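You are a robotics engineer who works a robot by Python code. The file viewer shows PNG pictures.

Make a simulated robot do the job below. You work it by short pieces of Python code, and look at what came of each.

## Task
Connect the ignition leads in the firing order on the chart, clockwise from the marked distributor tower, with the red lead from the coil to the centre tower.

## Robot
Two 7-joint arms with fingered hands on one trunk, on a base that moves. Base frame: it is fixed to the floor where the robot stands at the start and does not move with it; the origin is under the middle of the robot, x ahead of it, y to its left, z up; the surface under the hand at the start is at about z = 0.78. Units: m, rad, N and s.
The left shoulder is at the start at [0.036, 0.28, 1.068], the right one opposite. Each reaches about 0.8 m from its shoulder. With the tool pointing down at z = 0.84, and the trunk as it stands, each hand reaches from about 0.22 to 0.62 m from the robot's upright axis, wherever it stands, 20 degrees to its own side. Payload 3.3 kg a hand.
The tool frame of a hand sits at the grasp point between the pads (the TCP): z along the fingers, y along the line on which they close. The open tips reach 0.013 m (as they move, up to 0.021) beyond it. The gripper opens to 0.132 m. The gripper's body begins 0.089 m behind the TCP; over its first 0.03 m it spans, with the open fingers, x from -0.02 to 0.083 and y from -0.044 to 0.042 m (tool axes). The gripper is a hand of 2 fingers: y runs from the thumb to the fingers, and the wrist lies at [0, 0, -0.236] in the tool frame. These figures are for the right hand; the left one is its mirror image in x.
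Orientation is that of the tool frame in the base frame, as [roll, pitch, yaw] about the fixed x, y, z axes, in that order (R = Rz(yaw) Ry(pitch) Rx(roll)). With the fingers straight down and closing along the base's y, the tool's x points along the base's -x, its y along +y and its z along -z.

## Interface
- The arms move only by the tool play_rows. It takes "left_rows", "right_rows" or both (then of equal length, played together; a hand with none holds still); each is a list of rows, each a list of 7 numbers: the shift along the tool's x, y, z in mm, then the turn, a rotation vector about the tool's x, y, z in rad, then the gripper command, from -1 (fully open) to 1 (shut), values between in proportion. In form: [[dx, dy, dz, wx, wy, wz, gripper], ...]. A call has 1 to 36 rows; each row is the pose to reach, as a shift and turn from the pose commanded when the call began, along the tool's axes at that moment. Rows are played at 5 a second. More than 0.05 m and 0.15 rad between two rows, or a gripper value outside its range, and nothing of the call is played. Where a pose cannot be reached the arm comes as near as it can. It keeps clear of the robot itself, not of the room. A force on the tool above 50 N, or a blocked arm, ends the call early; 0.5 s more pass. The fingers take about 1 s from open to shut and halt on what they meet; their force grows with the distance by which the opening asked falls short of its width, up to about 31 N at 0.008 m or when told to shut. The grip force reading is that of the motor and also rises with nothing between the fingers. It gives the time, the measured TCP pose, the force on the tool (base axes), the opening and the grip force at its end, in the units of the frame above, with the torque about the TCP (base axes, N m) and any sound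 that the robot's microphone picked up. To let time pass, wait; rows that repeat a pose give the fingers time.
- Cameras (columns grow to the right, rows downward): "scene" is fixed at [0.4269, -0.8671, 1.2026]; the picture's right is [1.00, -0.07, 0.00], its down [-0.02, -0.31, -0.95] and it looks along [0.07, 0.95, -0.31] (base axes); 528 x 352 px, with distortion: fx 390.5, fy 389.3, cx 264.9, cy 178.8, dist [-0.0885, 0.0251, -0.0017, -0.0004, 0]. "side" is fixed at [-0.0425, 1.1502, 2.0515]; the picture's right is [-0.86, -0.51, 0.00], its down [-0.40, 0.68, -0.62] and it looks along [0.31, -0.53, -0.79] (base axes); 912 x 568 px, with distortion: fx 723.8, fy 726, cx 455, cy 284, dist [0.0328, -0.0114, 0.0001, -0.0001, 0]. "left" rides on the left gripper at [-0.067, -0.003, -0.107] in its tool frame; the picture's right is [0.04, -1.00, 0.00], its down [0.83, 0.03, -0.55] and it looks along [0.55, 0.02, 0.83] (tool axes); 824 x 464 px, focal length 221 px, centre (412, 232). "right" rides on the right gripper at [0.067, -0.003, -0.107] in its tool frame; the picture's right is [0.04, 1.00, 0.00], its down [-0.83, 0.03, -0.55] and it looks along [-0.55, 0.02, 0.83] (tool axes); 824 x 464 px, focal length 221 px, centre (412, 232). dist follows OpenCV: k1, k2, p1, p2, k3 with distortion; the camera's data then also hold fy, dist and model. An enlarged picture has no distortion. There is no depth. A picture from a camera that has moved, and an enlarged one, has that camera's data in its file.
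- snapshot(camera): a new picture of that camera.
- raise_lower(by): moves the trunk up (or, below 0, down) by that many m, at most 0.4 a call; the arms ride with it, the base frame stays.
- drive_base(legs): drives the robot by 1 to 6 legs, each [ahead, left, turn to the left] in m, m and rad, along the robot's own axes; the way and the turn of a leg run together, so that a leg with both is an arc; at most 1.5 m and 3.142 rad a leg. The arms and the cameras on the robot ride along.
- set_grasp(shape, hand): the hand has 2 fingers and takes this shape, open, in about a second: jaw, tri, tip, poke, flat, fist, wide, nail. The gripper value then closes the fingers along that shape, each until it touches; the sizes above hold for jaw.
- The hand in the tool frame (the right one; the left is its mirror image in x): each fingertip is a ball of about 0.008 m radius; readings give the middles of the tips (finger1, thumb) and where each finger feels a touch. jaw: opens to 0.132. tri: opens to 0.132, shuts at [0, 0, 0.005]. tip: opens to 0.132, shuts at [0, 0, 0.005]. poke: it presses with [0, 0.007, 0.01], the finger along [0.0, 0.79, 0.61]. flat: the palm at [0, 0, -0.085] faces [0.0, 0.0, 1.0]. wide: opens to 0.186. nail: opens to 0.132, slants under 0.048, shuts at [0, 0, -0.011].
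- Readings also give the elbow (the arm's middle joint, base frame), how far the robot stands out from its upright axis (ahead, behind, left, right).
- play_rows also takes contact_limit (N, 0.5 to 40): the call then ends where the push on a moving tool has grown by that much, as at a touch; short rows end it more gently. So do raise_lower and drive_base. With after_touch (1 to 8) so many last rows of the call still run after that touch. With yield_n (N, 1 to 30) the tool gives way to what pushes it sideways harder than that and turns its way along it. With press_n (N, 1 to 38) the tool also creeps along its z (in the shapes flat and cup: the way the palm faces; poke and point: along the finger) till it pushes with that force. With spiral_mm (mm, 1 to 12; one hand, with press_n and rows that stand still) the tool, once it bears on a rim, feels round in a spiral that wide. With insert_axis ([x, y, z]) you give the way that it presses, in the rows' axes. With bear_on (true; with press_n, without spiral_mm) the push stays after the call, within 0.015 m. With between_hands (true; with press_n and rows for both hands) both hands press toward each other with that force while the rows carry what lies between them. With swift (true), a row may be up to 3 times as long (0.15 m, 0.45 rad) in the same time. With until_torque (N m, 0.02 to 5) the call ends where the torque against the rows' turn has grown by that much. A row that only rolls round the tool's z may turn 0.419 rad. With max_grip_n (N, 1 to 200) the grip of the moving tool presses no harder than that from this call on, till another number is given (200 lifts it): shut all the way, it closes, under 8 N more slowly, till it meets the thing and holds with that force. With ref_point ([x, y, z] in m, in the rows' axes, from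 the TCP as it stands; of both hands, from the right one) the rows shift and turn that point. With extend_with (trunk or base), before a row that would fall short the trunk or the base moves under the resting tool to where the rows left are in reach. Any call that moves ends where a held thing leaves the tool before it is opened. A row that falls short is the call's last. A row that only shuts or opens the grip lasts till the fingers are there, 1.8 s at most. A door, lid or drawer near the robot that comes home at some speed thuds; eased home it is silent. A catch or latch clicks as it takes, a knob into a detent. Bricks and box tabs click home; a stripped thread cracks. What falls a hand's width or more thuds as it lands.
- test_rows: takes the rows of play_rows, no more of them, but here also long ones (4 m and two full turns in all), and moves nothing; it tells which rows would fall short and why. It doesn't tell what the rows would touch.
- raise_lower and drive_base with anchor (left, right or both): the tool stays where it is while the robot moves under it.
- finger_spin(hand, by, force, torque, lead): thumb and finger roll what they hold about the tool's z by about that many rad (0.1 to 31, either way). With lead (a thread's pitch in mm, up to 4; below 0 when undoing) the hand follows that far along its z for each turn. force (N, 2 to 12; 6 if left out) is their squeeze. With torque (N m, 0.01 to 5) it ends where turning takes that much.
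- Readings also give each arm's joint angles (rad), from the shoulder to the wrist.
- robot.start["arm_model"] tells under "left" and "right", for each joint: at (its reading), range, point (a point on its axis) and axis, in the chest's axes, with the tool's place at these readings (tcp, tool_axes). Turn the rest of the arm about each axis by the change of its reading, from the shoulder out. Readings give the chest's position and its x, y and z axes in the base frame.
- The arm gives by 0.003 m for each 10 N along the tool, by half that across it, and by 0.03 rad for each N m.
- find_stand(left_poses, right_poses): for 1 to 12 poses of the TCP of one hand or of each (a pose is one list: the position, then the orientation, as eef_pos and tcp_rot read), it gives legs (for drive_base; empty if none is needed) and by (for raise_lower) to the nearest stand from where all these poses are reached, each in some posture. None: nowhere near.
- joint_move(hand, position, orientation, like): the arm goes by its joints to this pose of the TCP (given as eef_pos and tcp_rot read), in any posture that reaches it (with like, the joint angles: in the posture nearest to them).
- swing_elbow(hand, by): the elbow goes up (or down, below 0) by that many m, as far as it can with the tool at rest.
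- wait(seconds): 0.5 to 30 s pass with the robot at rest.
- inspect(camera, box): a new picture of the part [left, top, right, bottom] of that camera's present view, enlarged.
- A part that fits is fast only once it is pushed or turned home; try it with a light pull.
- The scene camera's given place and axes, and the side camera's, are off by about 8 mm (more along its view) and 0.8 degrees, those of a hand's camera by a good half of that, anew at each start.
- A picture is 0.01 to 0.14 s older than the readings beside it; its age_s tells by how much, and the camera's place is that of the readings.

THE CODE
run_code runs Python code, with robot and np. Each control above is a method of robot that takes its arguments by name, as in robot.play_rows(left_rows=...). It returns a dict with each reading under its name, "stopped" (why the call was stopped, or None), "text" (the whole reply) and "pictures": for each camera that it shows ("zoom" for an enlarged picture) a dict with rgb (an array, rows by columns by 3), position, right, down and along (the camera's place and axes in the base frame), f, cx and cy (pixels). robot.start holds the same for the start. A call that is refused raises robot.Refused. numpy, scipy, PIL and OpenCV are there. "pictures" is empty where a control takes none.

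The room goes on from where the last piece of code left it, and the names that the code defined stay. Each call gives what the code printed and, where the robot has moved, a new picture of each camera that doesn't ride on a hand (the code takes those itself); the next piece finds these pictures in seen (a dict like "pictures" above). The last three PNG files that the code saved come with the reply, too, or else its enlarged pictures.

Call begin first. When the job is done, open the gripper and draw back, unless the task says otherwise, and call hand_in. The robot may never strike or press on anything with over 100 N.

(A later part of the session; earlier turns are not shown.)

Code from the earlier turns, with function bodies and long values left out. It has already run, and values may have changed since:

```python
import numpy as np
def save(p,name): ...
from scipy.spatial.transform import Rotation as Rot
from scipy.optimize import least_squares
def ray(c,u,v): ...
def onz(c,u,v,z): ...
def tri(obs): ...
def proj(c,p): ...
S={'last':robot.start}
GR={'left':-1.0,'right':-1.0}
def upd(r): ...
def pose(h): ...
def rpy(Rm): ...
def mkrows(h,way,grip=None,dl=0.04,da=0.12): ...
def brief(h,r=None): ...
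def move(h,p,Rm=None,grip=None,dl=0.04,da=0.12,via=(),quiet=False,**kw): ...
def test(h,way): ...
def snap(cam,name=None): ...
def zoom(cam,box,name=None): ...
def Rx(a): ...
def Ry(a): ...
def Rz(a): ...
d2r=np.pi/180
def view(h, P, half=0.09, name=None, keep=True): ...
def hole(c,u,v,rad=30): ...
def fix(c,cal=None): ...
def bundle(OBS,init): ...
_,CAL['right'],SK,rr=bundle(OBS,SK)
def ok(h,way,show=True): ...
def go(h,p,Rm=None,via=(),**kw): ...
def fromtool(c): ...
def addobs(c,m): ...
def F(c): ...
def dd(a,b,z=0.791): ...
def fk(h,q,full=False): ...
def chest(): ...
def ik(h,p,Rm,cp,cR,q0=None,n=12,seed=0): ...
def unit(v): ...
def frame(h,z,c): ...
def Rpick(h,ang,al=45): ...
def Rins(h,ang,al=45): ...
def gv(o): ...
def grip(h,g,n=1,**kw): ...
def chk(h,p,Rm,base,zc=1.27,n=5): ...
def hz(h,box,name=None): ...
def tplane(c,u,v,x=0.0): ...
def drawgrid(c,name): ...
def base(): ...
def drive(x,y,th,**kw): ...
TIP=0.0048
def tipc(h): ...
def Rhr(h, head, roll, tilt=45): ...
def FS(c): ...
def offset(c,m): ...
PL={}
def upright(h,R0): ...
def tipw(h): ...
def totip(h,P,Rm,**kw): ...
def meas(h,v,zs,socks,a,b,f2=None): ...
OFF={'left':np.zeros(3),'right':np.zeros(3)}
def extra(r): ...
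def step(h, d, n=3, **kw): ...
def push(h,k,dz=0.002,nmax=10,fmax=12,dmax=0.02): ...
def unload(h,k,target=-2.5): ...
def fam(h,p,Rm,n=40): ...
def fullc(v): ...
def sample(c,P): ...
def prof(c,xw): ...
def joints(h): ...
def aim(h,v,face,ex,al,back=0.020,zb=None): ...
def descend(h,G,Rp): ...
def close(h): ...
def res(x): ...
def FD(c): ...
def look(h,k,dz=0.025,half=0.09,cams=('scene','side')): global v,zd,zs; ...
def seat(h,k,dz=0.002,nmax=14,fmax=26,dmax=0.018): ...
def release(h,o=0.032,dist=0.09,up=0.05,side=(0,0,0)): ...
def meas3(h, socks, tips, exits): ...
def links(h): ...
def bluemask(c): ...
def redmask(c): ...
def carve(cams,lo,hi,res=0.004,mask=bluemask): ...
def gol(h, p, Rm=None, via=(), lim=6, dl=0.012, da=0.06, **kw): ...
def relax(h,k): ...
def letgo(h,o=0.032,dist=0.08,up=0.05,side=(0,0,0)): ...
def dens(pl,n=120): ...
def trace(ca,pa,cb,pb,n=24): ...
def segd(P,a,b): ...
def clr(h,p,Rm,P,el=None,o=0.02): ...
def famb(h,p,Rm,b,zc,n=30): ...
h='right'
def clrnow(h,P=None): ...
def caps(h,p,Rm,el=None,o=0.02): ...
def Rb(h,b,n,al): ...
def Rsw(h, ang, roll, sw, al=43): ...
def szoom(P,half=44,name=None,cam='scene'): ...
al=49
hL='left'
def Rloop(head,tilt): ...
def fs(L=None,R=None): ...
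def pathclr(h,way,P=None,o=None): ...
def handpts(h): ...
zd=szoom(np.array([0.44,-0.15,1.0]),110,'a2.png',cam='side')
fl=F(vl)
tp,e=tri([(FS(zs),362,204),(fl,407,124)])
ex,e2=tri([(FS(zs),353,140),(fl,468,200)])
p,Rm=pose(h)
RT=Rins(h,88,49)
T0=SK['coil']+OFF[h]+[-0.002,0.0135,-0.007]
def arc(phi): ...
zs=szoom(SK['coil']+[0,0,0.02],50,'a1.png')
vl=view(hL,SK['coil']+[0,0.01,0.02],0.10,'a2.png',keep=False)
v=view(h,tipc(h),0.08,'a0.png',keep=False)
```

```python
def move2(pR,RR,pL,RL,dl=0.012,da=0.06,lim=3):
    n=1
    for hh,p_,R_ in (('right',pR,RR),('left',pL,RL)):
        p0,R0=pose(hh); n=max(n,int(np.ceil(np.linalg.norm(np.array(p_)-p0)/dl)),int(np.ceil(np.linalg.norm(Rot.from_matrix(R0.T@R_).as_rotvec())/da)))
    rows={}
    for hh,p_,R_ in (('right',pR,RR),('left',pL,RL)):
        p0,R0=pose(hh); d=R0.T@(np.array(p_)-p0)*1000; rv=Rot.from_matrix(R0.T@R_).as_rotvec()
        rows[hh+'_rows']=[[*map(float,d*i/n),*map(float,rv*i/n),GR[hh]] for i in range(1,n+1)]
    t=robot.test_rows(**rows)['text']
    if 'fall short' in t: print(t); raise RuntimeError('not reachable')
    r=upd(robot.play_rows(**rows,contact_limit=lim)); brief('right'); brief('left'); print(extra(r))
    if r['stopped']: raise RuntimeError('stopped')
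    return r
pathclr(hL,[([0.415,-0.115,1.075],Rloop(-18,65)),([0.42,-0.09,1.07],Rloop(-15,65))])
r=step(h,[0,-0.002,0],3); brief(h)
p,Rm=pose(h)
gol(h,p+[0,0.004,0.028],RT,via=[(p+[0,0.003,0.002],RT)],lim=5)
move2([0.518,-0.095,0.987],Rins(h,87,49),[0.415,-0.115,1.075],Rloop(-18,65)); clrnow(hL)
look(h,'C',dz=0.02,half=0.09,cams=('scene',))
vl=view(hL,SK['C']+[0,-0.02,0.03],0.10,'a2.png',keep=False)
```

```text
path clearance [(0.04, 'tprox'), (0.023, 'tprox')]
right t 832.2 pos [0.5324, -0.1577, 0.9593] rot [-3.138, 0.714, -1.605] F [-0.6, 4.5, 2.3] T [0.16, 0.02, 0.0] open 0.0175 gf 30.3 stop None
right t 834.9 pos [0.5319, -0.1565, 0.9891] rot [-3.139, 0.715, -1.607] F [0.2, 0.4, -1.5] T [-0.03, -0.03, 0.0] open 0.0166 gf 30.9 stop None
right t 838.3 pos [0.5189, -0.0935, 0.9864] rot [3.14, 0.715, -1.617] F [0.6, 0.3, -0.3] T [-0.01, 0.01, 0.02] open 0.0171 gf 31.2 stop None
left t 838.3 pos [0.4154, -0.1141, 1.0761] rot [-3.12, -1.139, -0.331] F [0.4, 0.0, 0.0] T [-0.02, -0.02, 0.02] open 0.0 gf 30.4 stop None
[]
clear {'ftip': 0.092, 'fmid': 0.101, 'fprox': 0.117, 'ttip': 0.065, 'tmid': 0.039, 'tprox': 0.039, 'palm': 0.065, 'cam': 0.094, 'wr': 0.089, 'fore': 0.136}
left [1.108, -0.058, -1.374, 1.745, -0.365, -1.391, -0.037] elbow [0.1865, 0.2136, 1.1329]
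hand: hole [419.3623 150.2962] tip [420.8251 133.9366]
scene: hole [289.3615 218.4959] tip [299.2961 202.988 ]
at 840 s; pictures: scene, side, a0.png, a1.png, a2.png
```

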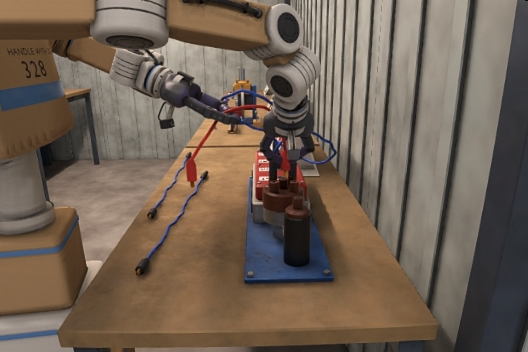

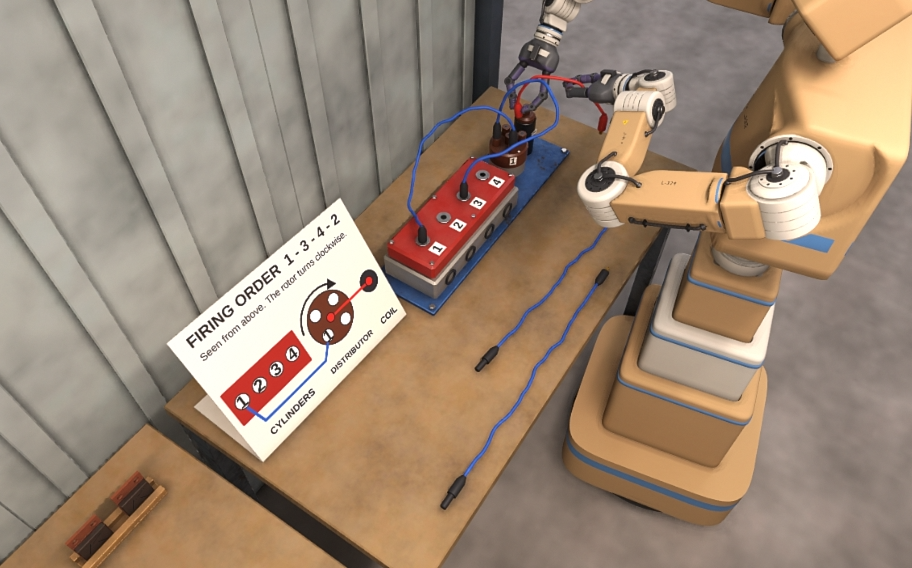

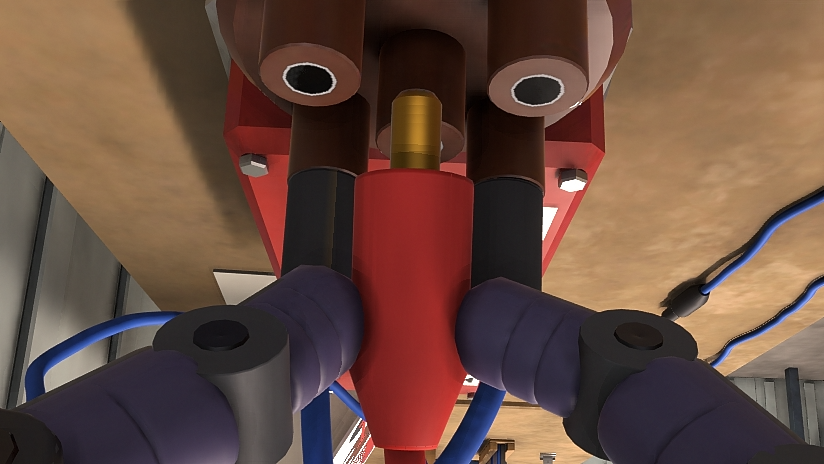

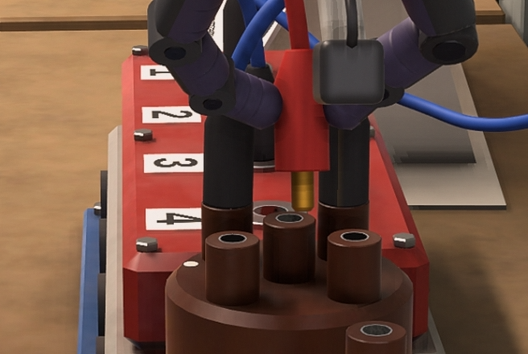

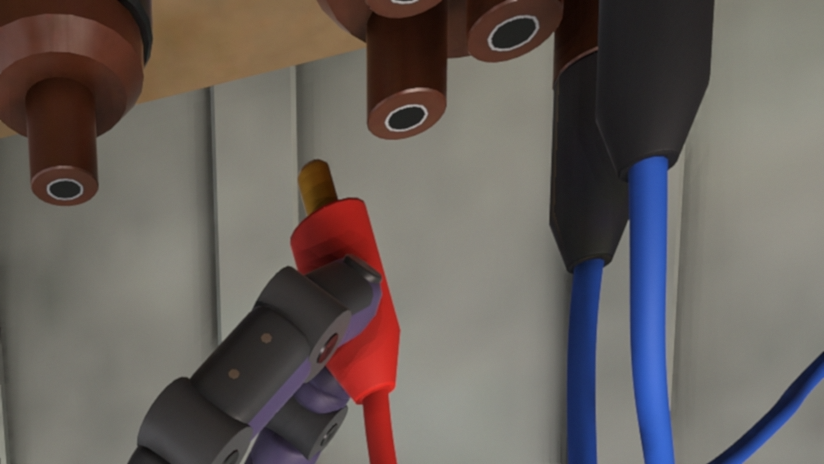

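```python
def meas4(h,socks,tips,exits,vo=None,socko={}):
    # cams: 'h' own hand, 'o' other hand, 's' scene, 'd' side
    o='left' if h=='right' else 'right'
    p,Rm=v['tool']; fa=F(v); fo=F(vo) if vo is not None else None
    cams={'s':FS(zs) if 's' in tips or 's' in exits else None,'d':FD(zd) if 'd' in tips or 'd' in exits else None}
    def mmres(f,P,uv): return (proj(f,P)-uv)*((P-f['position'])@f['along'])/f['f']*1000
    def res(x):
        off,tp,ex,ofo=x[:3],x[3:6],x[6:9],x[9:12]; out=[(off-OFF[h])/0.003,(ofo-OFF[o])/0.003]
        for k in socks: out.append(mmres(fa,SK[k]+off,socks[k])/0.3)
        for k in socko: out.append(mmres(fo,SK[k]+ofo,socko[k])/0.3)
        for P,obs in ((tp,tips),(ex,exits)):
            for c,uv in obs.items():
                out.append(mmres(fa,P+off,uv)/0.4 if c=='h' else mmres(fo,P+ofo,uv)/0.4 if c=='o' else mmres(cams[c],P,uv)/0.7)
        return np.concatenate(out)
    t0=tipw(h)-OFF[h]; s=least_squares(res,np.r_[OFF[h],t0,t0+[0,0,0.06],OFF[o]],x_scale=0.001)
    off,tp,ex=s.x[:3],s.x[3:6],s.x[6:9]; OFF[h]=off; OFF[o]=s.x[9:12]
    PL[h]=dict(tip=Rm.T@(tp+off-p),ax=Rm.T@unit(tp-ex))
    print('off',off,'other',OFF[o],'tip',tp,'axis',unit(tp-ex),'len',round(np.linalg.norm(tp-ex),4),'res',s.fun.round(1),'\n tool',PL[h],'al',np.degrees(np.arctan2(PL[h]['ax'][2],abs(PL[h]['ax'][0]))))
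    return tp
tp=meas4(h,{'T4':(309,78),'T2':(538,90)},dict(h=(416,99),s=(302,208),o=(313,168)),dict(h=(406,446),s=(298,50),o=(376,392)),vl,{'coil':(64,189),'T4':(406,118),'C':(514,34)})
Ri=upright(h,pose(h)[1]); print('tool z',Ri[:,2],'tilt',np.degrees(np.arccos(-Ri[2,2])),'y',Ri[:,1])
pe=SK['C']+OFF[h]-[0,0,0.016]-Ri@PL[h]['tip']
for k,(a,b,r) in caps(h,pe-OFF[h],Ri,None,0.017).items(): print(k,a.round(3),b.round(3),r)
```

```text
off [ 0.0033 -0.0018 -0.002 ] other [-0.001  -0.0012  0.0019] tip [ 0.5162 -0.0978  0.9493] axis [ 0.0001 -0.2669 -0.9637] len 0.0543 res [ 0.1 -0.7 -0.1  0.2 -0.8  0.4 -0.7  0.5 -0.2 -0.2  0.3 -0.8 -0.   0.1 -0.8 -0.6  0.5 -0.1  0.3  1.1  0.4  0.6  0.7 -0.3  0.7  1.5  0.4  1.1] 
 tool {'tip': array([ 0.0303, -0.001 ,  0.0256]), 'ax': array([ 0.8332, -0.0133,  0.5529])} al 33.566233846128895
tool z [ 0.0286  0.8328 -0.5529] tilt 56.43714667921448 y [-0.999   0.0432  0.0133]
ftip [ 0.5   -0.054  0.953] [ 0.487 -0.066  0.96 ] 0.0085
fmid [ 0.487 -0.066  0.96 ] [ 0.467 -0.091  0.978] 0.0105
fprox [ 0.467 -0.091  0.978] [ 0.486 -0.129  1.002] 0.011
ttip [ 0.533 -0.056  0.952] [ 0.545 -0.068  0.96 ] 0.0085
tmid [ 0.545 -0.068  0.96 ] [ 0.563 -0.096  0.977] 0.0105
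tprox [ 0.563 -0.096  0.977] [ 0.542 -0.131  1.002] 0.011
palm [ 0.491 -0.146  1.013] [ 0.535 -0.148  1.013] 0.024
cam [ 0.499 -0.189  0.961] [ 0.529 -0.19   0.961] 0.017
wr [ 0.512 -0.184  1.038] [ 0.509 -0.256  1.086] 0.045
at 840 s; pictures: none, as the robot has not moved
```

```python
Ri=Rins(h,87.3,35.5)
tgt=SK['C']+OFF[h]+[0,0,0.007]
move2(tgt+[0,-0.012,0.006]-Ri@PL[h]['tip'],Ri,[0.415,-0.105,1.075],Rloop(-18,65))
gol(h,tgt-Ri@PL[h]['tip'],Ri,lim=3,dl=0.004)
look(h,'C',dz=0.02,half=0.07,cams=('scene',))
vl=view(hL,SK['C']+[0,-0.02,0.025],0.10,'a2.png',keep=False)
print('left: C',proj(F(vl),SK['C']+OFF[hL]),'tip',proj(F(vl),tipw(h)-OFF[h]+OFF[hL]))
```

```text
right t 841.1 pos [0.519, -0.0718, 0.9814] rot [-3.142, 0.948, -1.622] F [1.1, -0.6, -0.1] T [-0.01, -0.03, -0.01] open 0.0169 gf 30.9 stop None
left t 841.1 pos [0.415, -0.1062, 1.074] rot [3.138, -1.131, -0.306] F [-0.5, -0.1, -0.6] T [-0.02, 0.0, -0.01] open 0.0 gf 30.9 stop None
[]
right t 842.6 pos [0.519, -0.0603, 0.9784] rot [-3.139, 0.948, -1.621] F [0.9, 0.3, -0.8] T [0.0, 0.02, -0.01] open 0.0169 gf 30.9 stop None
hand: hole [409.0669  95.5609] tip [406.7585 150.6153]
scene: hole [289.3615 218.4959] tip [289.8071 195.1269]
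left: C [505.394   63.5419] tip [500.9845 111.2913]
at 843 s; pictures: scene, side, a0.png, a1.png, a2.png
```

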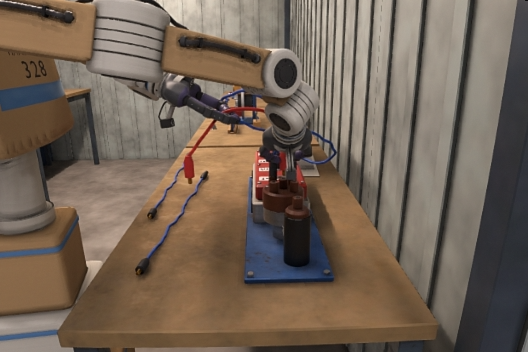

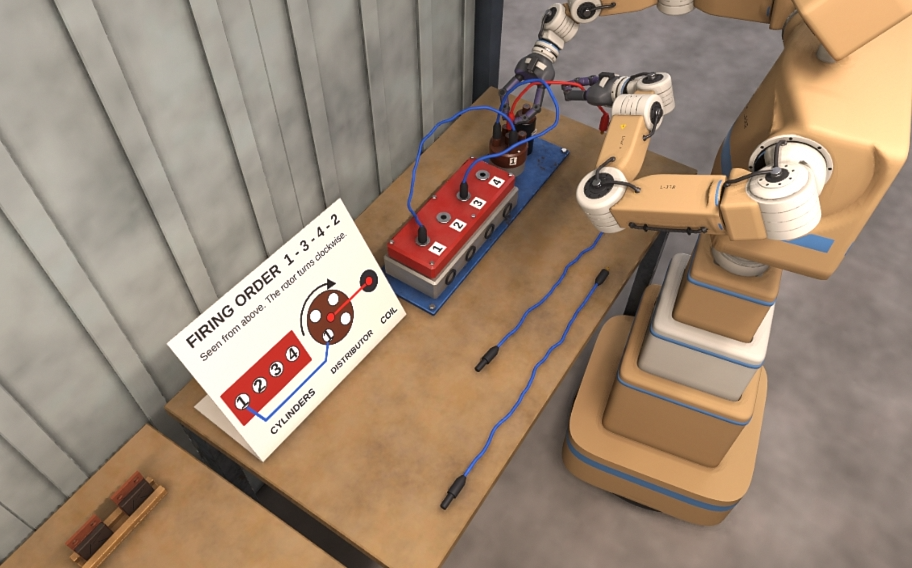

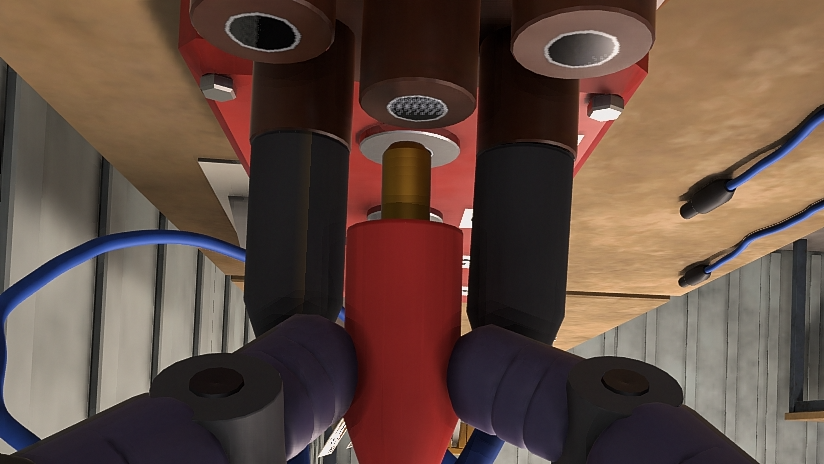

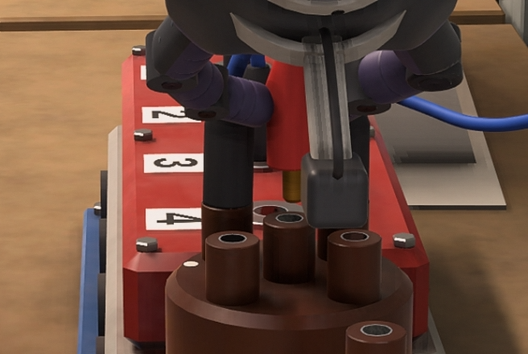

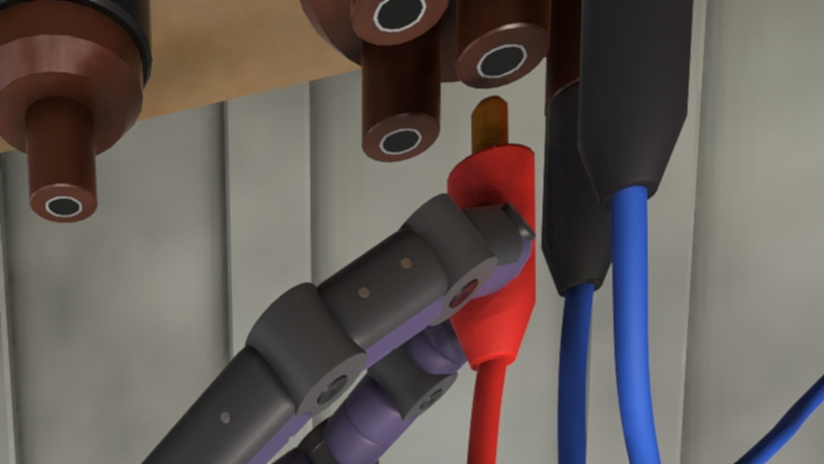

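```python
tp=meas4(h,{'T4':(262,32),'T2':(582,49),'C':(417,108)},dict(h=(406,148),s=(292,199),o=(490,106)),dict(s=(291,45),o=(492,358)),vl,{'coil':(63,206),'T4':(401,141),'C':(502,61),'T2':(399,11)})
d=SK['C']-tp; print('d',d*1000)
r=step(h,[d[0],d[1],-0.003]); print((SK['C']+OFF[h]-tipw(h))*1000)
v=view(h,SK['C']+[0,0,0.02]+OFF[h],0.07,'a0.png',keep=False)
vl=view(hL,SK['C']+[0,-0.02,0.025],0.10,'a2.png',keep=False)
```

```text
off [ 0.0021 -0.0003 -0.0008] other [-0.0006 -0.002   0.0008] tip [ 0.518  -0.0569  0.9395] axis [ 0.0395 -0.0373 -0.9985] len 0.0546 res [-0.4  0.5  0.4  0.1 -0.3 -0.4 -0.1  0.3  0.1 -0.2 -0.3 -0.6  0.6 -1.5 -0.5 -0.3 -0.3 -0.6 -0.4  0.9  0.3  0.5  0.8  0.5 -0.1 -0.1 -1.2  4.4  0.8  2.3] 
 tool {'tip': array([ 0.0304, -0.0009,  0.0258]), 'ax': array([ 0.8316, -0.0399,  0.5539])} al 33.66566849529946
d [-1.1818  2.1521 -7.794 ]
[ 0.8917  0.1737 -4.601 ]
at 845 s; pictures: scene, side, a0.png, a2.png
```

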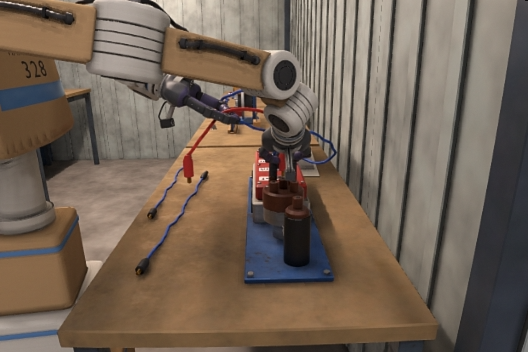

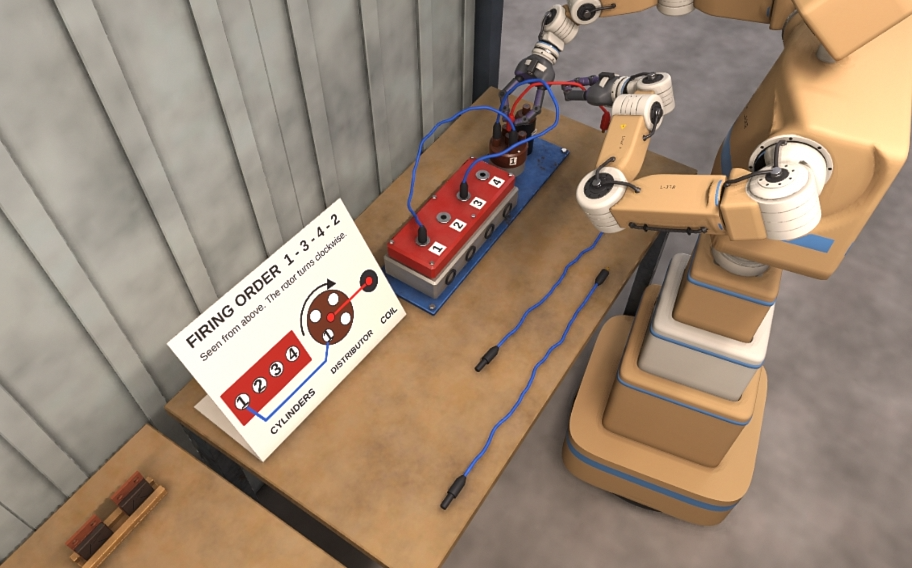

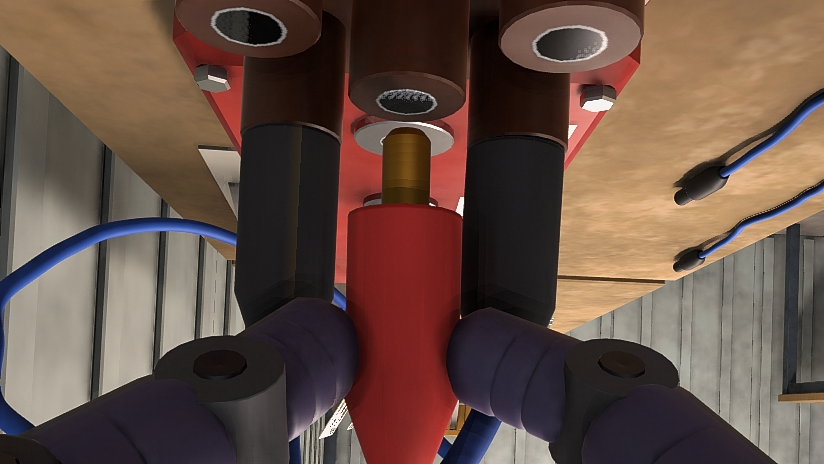

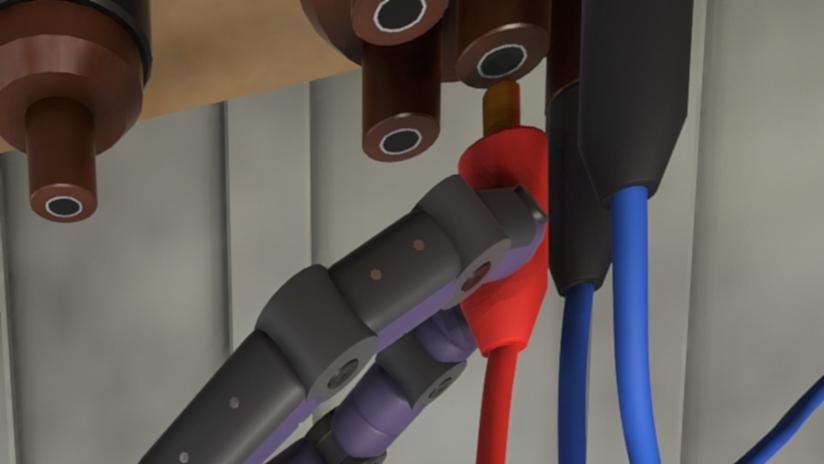

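```python
r=push(h,'C',0.002,6,8,0.007)
v=view(h,SK['C']+[0,0,0.02]+OFF[h],0.07,'a0.png',keep=False)
vl=view(hL,SK['C']+[0,-0.02,0.025],0.10,'a2.png',keep=False)
```

```text
[-0.  -0.4 -0.8] [-0.13  0.17  0.  ] 0.0169 None []
[0.2 1.7 0. ] [-0.01  0.01 -0.14] 0.0169 None []
[ 0.8 -0.1  3.1] [ 0.02 -0.2  -0.33] 0.0169 None []
[-1.2 -0.5  3.6] [-0.04 -0.54  1.11] 0.0169 None []
[ 0.5 -1.   5.6] [-0.27  0.16  3.35] 0.0173 None []
[-0.6  1.1  6.1] [ 0.03 -0.6   4.42] 0.0174 None []
at 850 s; pictures: scene, side, a0.png, a2.png
```

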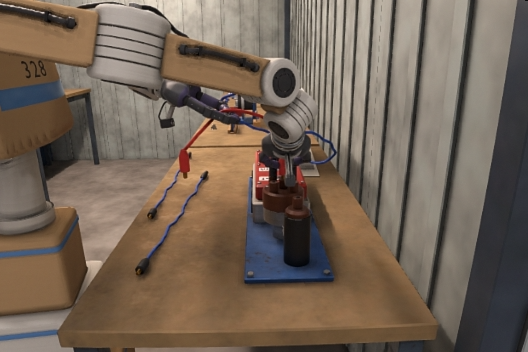

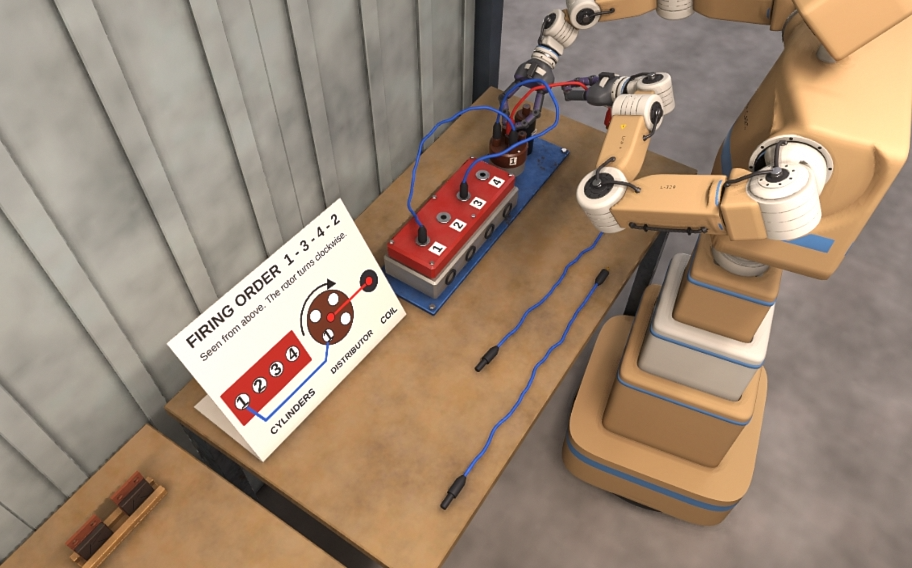

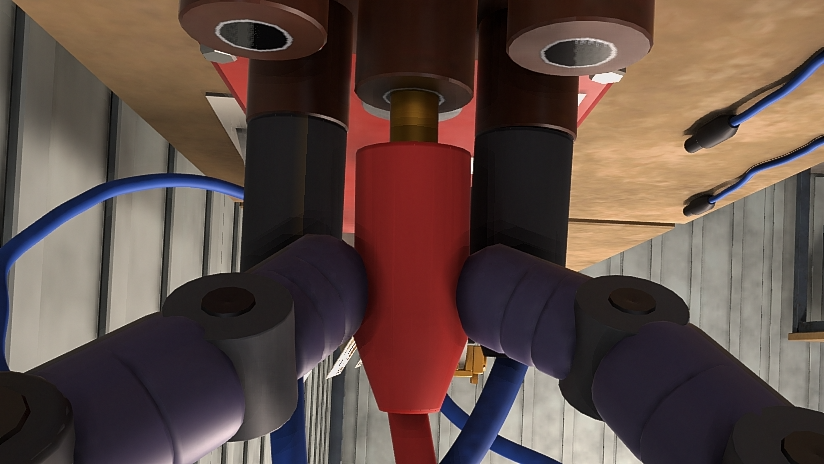

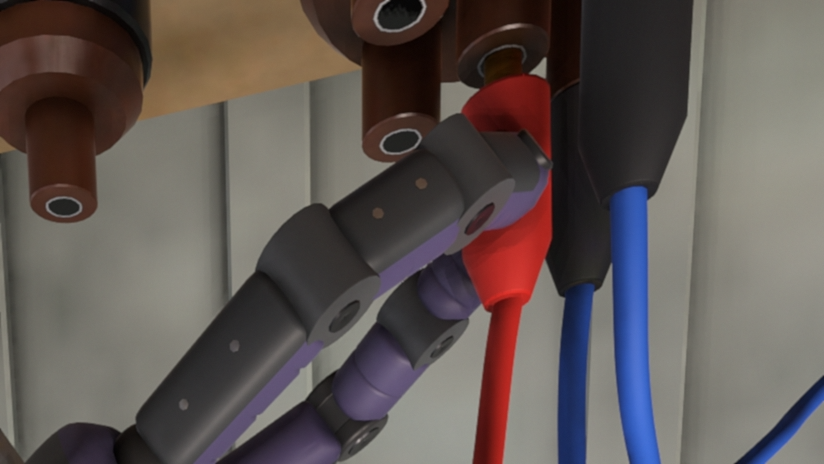

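```python
s=seat(h,'C',dmax=0.018); print('snapped',s)
relax(h,'C')
v=view(h,SK['C']+[0,0,0.02]+OFF[h],0.07,'a0.png',keep=False)
vl=view(hL,SK['C']+[0,-0.02,0.025],0.10,'a2.png',keep=False)
```

```text
[ 0.2 -0.8  8. ] [-0.83 -0.61  3.76] 0.0174 None []
[-0.8 -0.4  9.5] [-0.47 -1.08  6.05] 0.0174 None []
[-0.3  0.1  9.3] [-0.65 -0.86  8.67] 0.0172 None []
[ 0.3 -1.9 10.2] [-0.77 -2.25 10.88] 0.0173 None []
[ 0.2 -0.4 11.8] [-1.71 -1.8  14.22] 0.0176 None []
[-1.  -0.5 14.5] [-2.16 -1.94 13.63] 0.0179 None ['heard: snap']
[ 0.5  0.4 16.1] [-1.62 -2.86 12.45] 0.0179 None []
snapped True
[ 0.7  0.6 15.9] [-0.02, -2.81, 9.12] []
[ 0.7  0.8 15.7] [-0.47, -2.08, 4.19] []
[-1.  -1.6 13.8] [-0.47, -2.28, 2.01] []
at 858 s; pictures: scene, side, a0.png, a2.png
```

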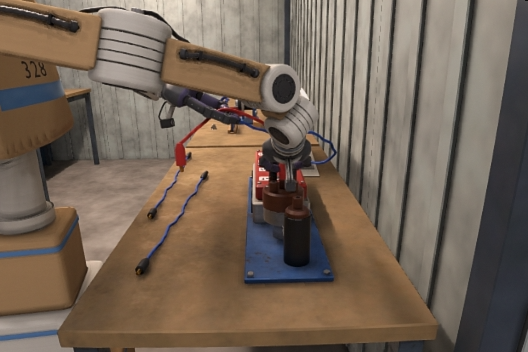

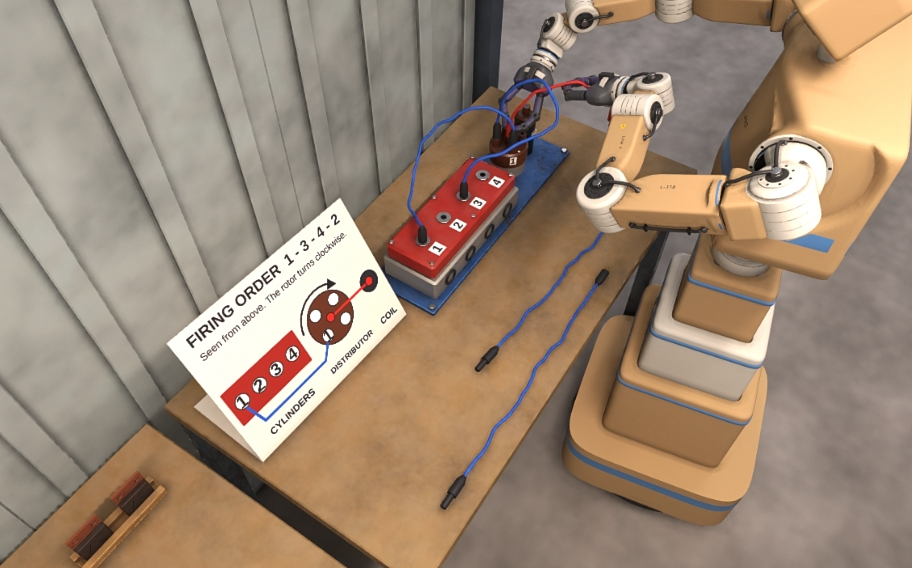

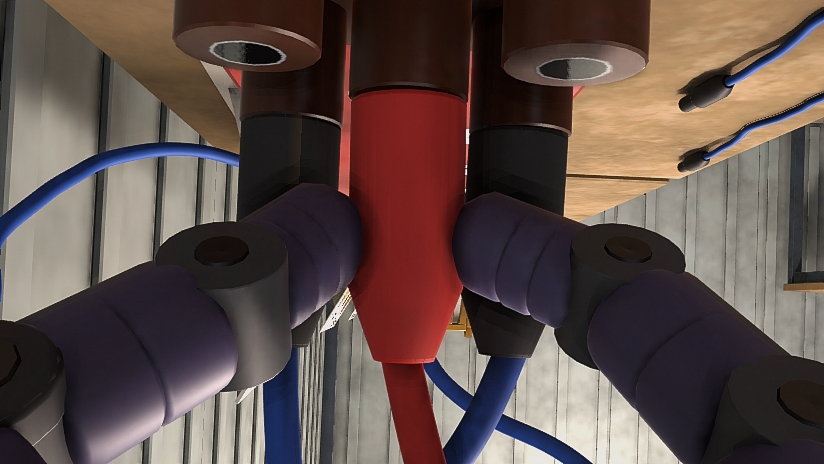

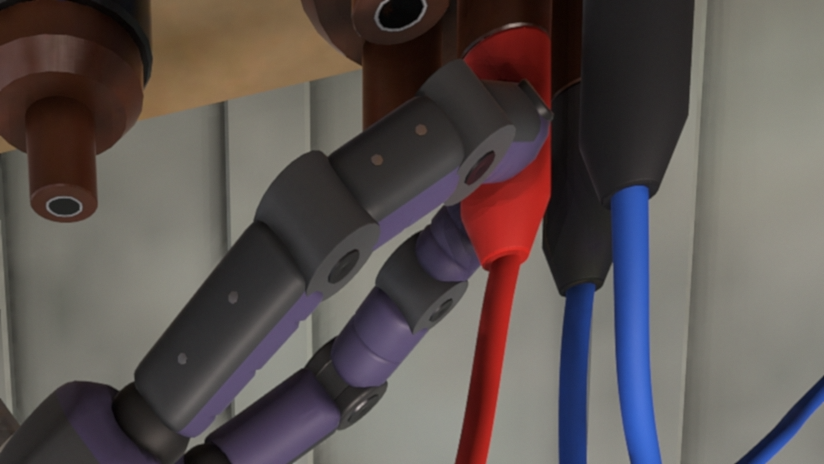

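```python
letgo(h,o=0.028,dist=0.10,up=0.04,side=(0.01,0,0))
gol(h,[0.54,-0.25,1.03],pose(h)[1],lim=4)
zs=szoom(np.array([0.44,-0.1,1.0]),110,'a1.png'); zd=szoom(np.array([0.44,-0.1,1.0]),110,'a2.png',cam='side')
vl=view(hL,SK['C']+[0,-0.02,0.035],0.12,'a0.png',keep=False)
```

```text
right t 859.2 pos [0.518, -0.0574, 0.9544] rot [-3.14, 0.948, -1.621] F [0.3, 0.5, -0.1] T [0.02, -0.01, 0.01] open 0.0281 gf 0.1 stop None
  tips [[-0.0001, 0.0211, 0.0056], [0.0003, -0.0225, 0.0049]]
right t 864.6 pos [0.5223, -0.1591, 0.9961] rot [-3.14, 0.949, -1.622] F [0.0, 0.4, 0.5] T [-0.02, 0.01, -0.01] open 0.0291 gf 0.0 stop None
right t 869.7 pos [0.5409, -0.2495, 1.0292] rot [-3.14, 0.948, -1.621] F [0.4, 0.5, 0.0] T [0.01, 0.02, 0.01] open 0.0291 gf 0.1 stop None
at 870 s; pictures: scene, side, a1.png, a2.png, a0.png
```

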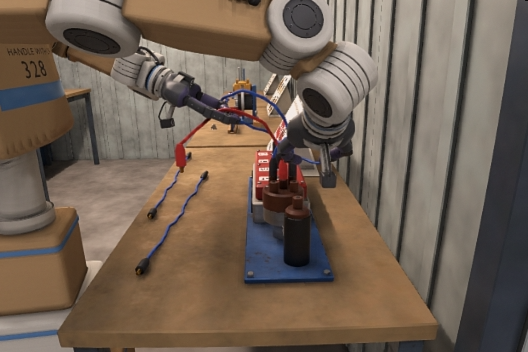

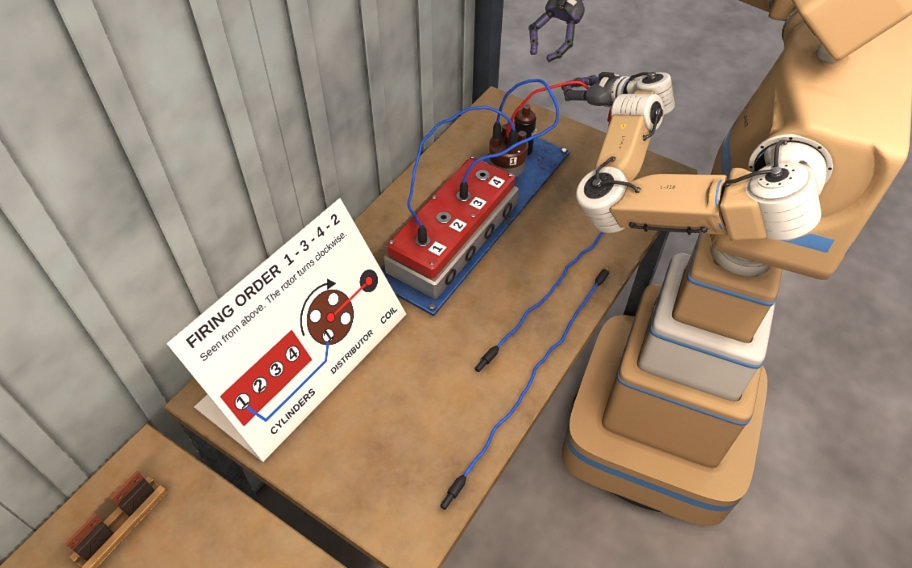

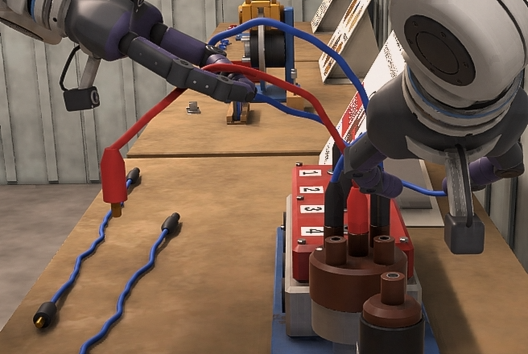

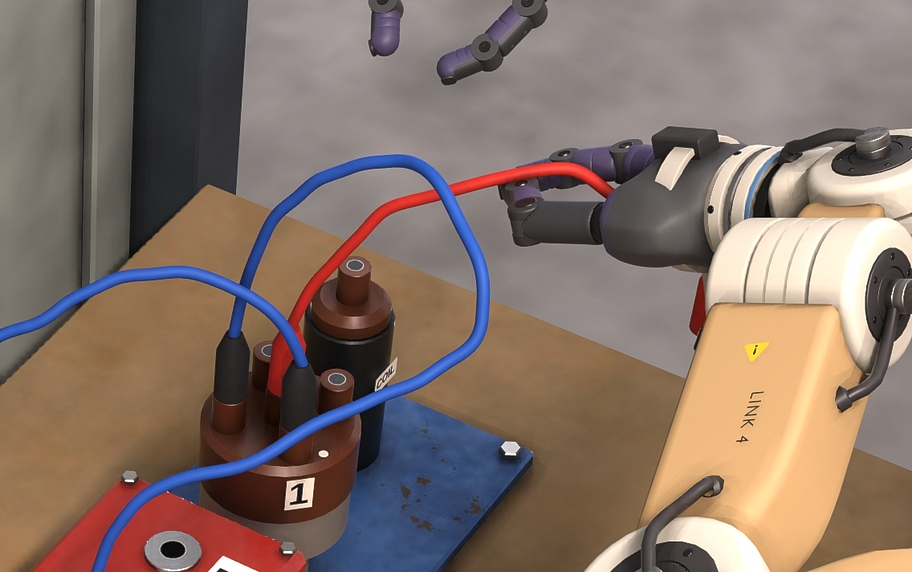

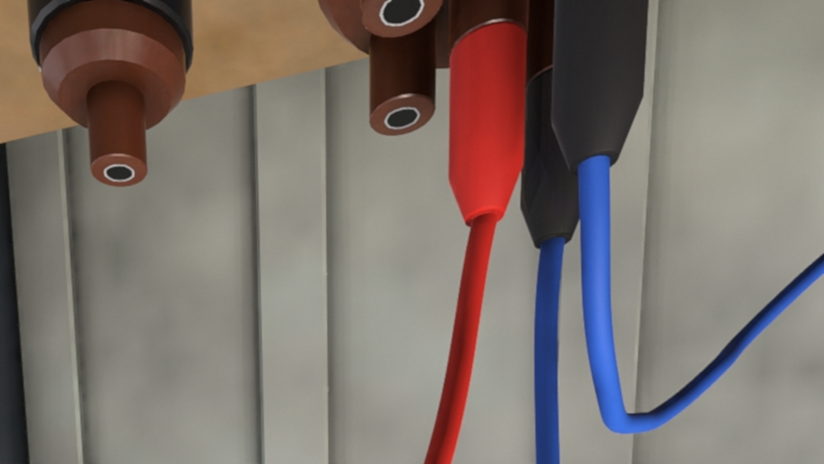

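```python
def vline(k,z0,z1): return np.array([[SK[k][0],SK[k][1],z] for z in np.arange(z0,z1,0.003)])
BC=vline('coil',0.90,0.966); CC=vline('coil',0.966,1.04)
NB=np.vstack([vline('C',0.90,0.966),vline('T3',0.90,0.966)])
for hd in [105,115,125,135,145]:
    for ti in [35,47,58,70]:
        R_=Rins(h,hd,90-ti); p_=SK['T4']+[0,0,0.022]-R_[:,2]*TIP
        cb=min(clr(h,p_,R_,BC,None,0.017).values())-0.009; cc=min(clr(h,p_,R_,CC,None,0.017).values())-0.004; nb=min(clr(h,p_,R_,NB,None,0.017).values())-0.009
        print(hd,ti,'coil boot %.3f cable %.3f nb %.3f'%(cb,cc,nb),[(chk(h,p_,R_,b,1.265,n=4) or ['-'])[0] for b in [(-0.03,-0.05,30),(-0.005,0.0,50),(0.0,0.0,65),(0.02,0.03,80),(0.02,-0.03,90)]])
```

```text
105 35 coil boot 0.036 cable -0.002 nb 0.010 ['0.44', '0.15', '-', '0.15', '0.03']
105 47 coil boot 0.026 cable -0.018 nb 0.010 ['0.55', '0.22', '0.57', '0.01', '-']
105 58 coil boot 0.017 cable -0.018 nb 0.010 ['0.68', '0.79', '0.30', '-', '-']
105 70 coil boot 0.000 cable -0.012 nb 0.010 ['0.86', '0.58', '0.00', '-', '-']
115 35 coil boot 0.041 cable 0.001 nb 0.012 ['0.39', '0.14', '-', '0.21', '0.06']
115 47 coil boot 0.029 cable -0.006 nb 0.012 ['0.49', '0.22', '0.59', '0.09', '-']
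115 58 coil boot 0.016 cable -0.003 nb 0.012 ['0.64', '0.35', '0.37', '0.15', '-']
115 70 coil boot 0.001 cable -0.002 nb 0.012 ['0.51', '0.72', '0.16', '-', '0.00']
125 35 coil boot 0.034 cable 0.009 nb 0.015 ['0.01', '0.20', '0.43', '0.22', '-']
125 47 coil boot 0.024 cable 0.008 nb 0.015 ['0.23', '0.78', '0.61', '-', '-']
125 58 coil boot 0.015 cable 0.009 nb 0.015 ['0.35', '0.36', '0.50', '0.14', '0.14']
125 70 coil boot 0.005 cable 0.006 nb 0.015 ['-', '0.52', '0.21', '-', '-']
135 35 coil boot 0.029 cable 0.019 nb 0.015 ['0.06', '0.60', '-', '0.30', '0.17']
135 47 coil boot 0.021 cable 0.017 nb 0.015 ['0.11', '0.36', '-', '0.19', '-']
135 58 coil boot 0.014 cable 0.014 nb 0.015 ['-', '0.11', '0.64', '-', '-']
135 70 coil boot 0.008 cable 0.011 nb 0.015 ['-', '0.28', '0.21', '-', '-']
145 35 coil boot 0.027 cable 0.022 nb 0.013 ['0.07', '0.41', '-', '-', '-']
145 47 coil boot 0.020 cable 0.018 nb 0.013 ['-', '0.17', '0.63', '-', '-']
145 58 coil boot 0.015 cable 0.016 nb 0.013 ['-', '0.20', '0.51', '-', '-']
145 70 coil boot 0.011 cable 0.015 nb 0.013 ['-', '0.08', '0.24', '-', '-']
at 870 s; pictures: none, as the robot has not moved
```

```python
gol(h,[0.47,-0.35,1.0],Rins(h,60,35),via=[([0.53,-0.32,1.03],Rins(h,80,35))],lim=4,dl=0.02); joints(h)
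wayL=[([0.44,-0.15,1.06],Rloop(-25,62)),([0.475,-0.185,1.04],Rloop(-32,60))]
pathclr(hL,wayL)
for q,Rq in wayL: gol(hL,q,Rq,lim=2.5,dl=0.008); clrnow(hL)
zs=szoom(np.array([0.44,-0.17,0.97]),130,'a1.png'); zd=szoom(np.array([0.44,-0.15,0.97]),110,'a2.png',cam='side')
v=view(h,[0.43,-0.22,0.95],0.15,'a0.png',keep=False)
```

```text
right t 876.6 pos [0.4707, -0.3504, 1.0003] rot [3.136, 0.96, -2.095] F [-0.9, 0.2, -0.7] T [-0.03, 0.0, 0.02] open 0.0291 gf 0.0 stop None
right [1.178, 1.309, -1.386, 1.571, -0.562, 0.463, -0.508] elbow [0.1365, -0.5928, 1.2274]
path clearance [(0.035, 'tprox'), (0.059, 'tprox')]
left t 879.3 pos [0.4398, -0.1494, 1.0613] rot [-3.141, -1.08, -0.438] F [-0.3, 0.8, 0.2] T [0.0, -0.01, 0.0] open 0.0 gf 30.9 stop None
clear {'ftip': 0.123, 'fmid': 0.128, 'fprox': 0.124, 'ttip': 0.092, 'tmid': 0.059, 'tprox': 0.058, 'palm': 0.063, 'cam': 0.09, 'wr': 0.075, 'fore': 0.105}
left [1.096, -0.119, -1.292, 1.543, -0.433, -1.15, -0.122] elbow [0.1825, 0.1957, 1.1329]
left t 882.2 pos [0.4747, -0.1837, 1.0406] rot [3.135, -1.053, -0.55] F [-0.1, -0.1, -0.5] T [-0.05, -0.02, 0.03] open 0.0 gf 31.1 stop None
clear {'ftip': 0.156, 'fmid': 0.158, 'fprox': 0.134, 'ttip': 0.123, 'tmid': 0.085, 'tprox': 0.081, 'palm': 0.068, 'cam': 0.1, 'wr': 0.063, 'fore': 0.066}
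left [1.148, -0.215, -1.309, 1.222, -0.4, -0.841, -0.218] elbow [0.1916, 0.1721, 1.1514]
at 884 s; pictures: scene, side, a1.png, a2.png, a0.png
```

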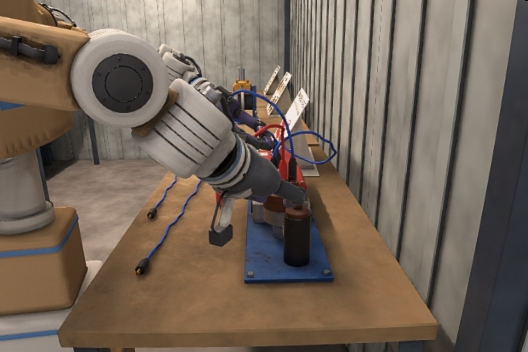

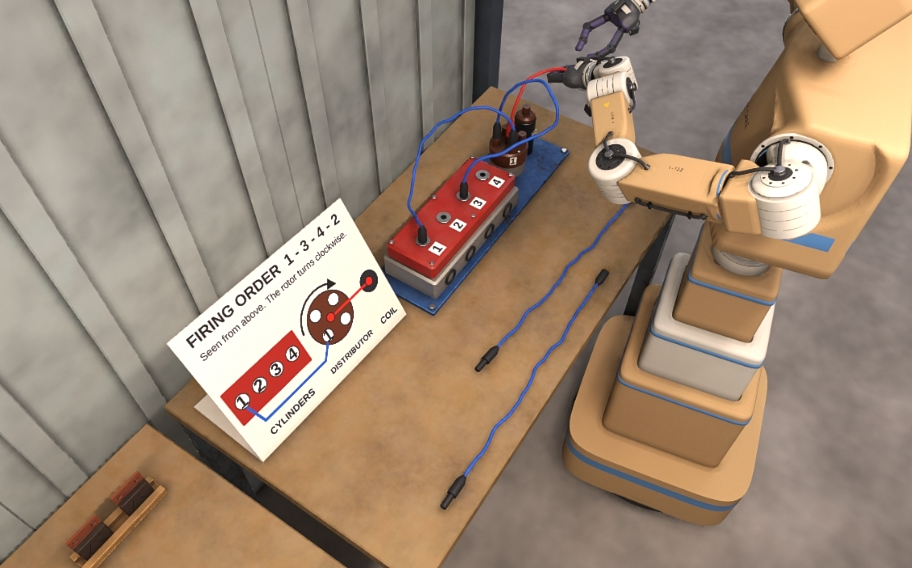

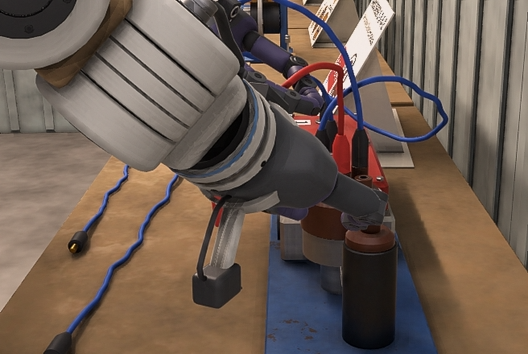

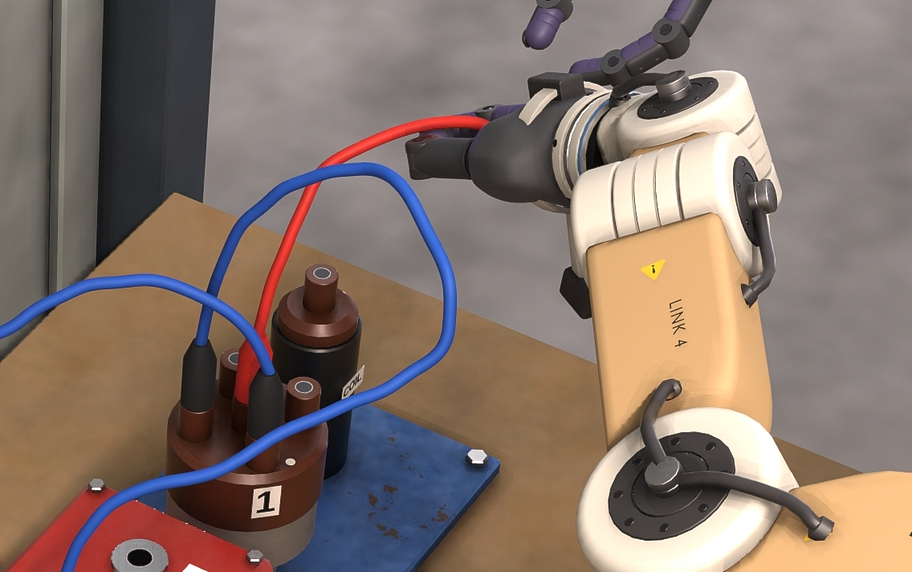

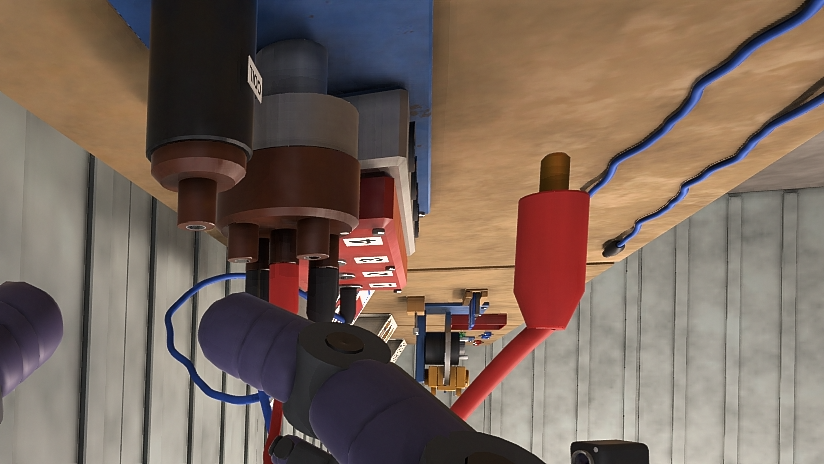

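```python
fr=F(v); d=0.0185*fr['f']/71; o,dr=ray(fr,552,240); Pb=o+dr*d/(dr@fr['along']); print('by size',Pb)
vl=view(hL,Pb,0.10,'a1.png',keep=False); print(proj(F(vl),Pb)); save(vl['full'],'a2.png')
```

```text
by size [ 0.3941 -0.2642  0.9662]
[239.7081 102.7572]
at 884 s; pictures: a1.png, a2.png
```

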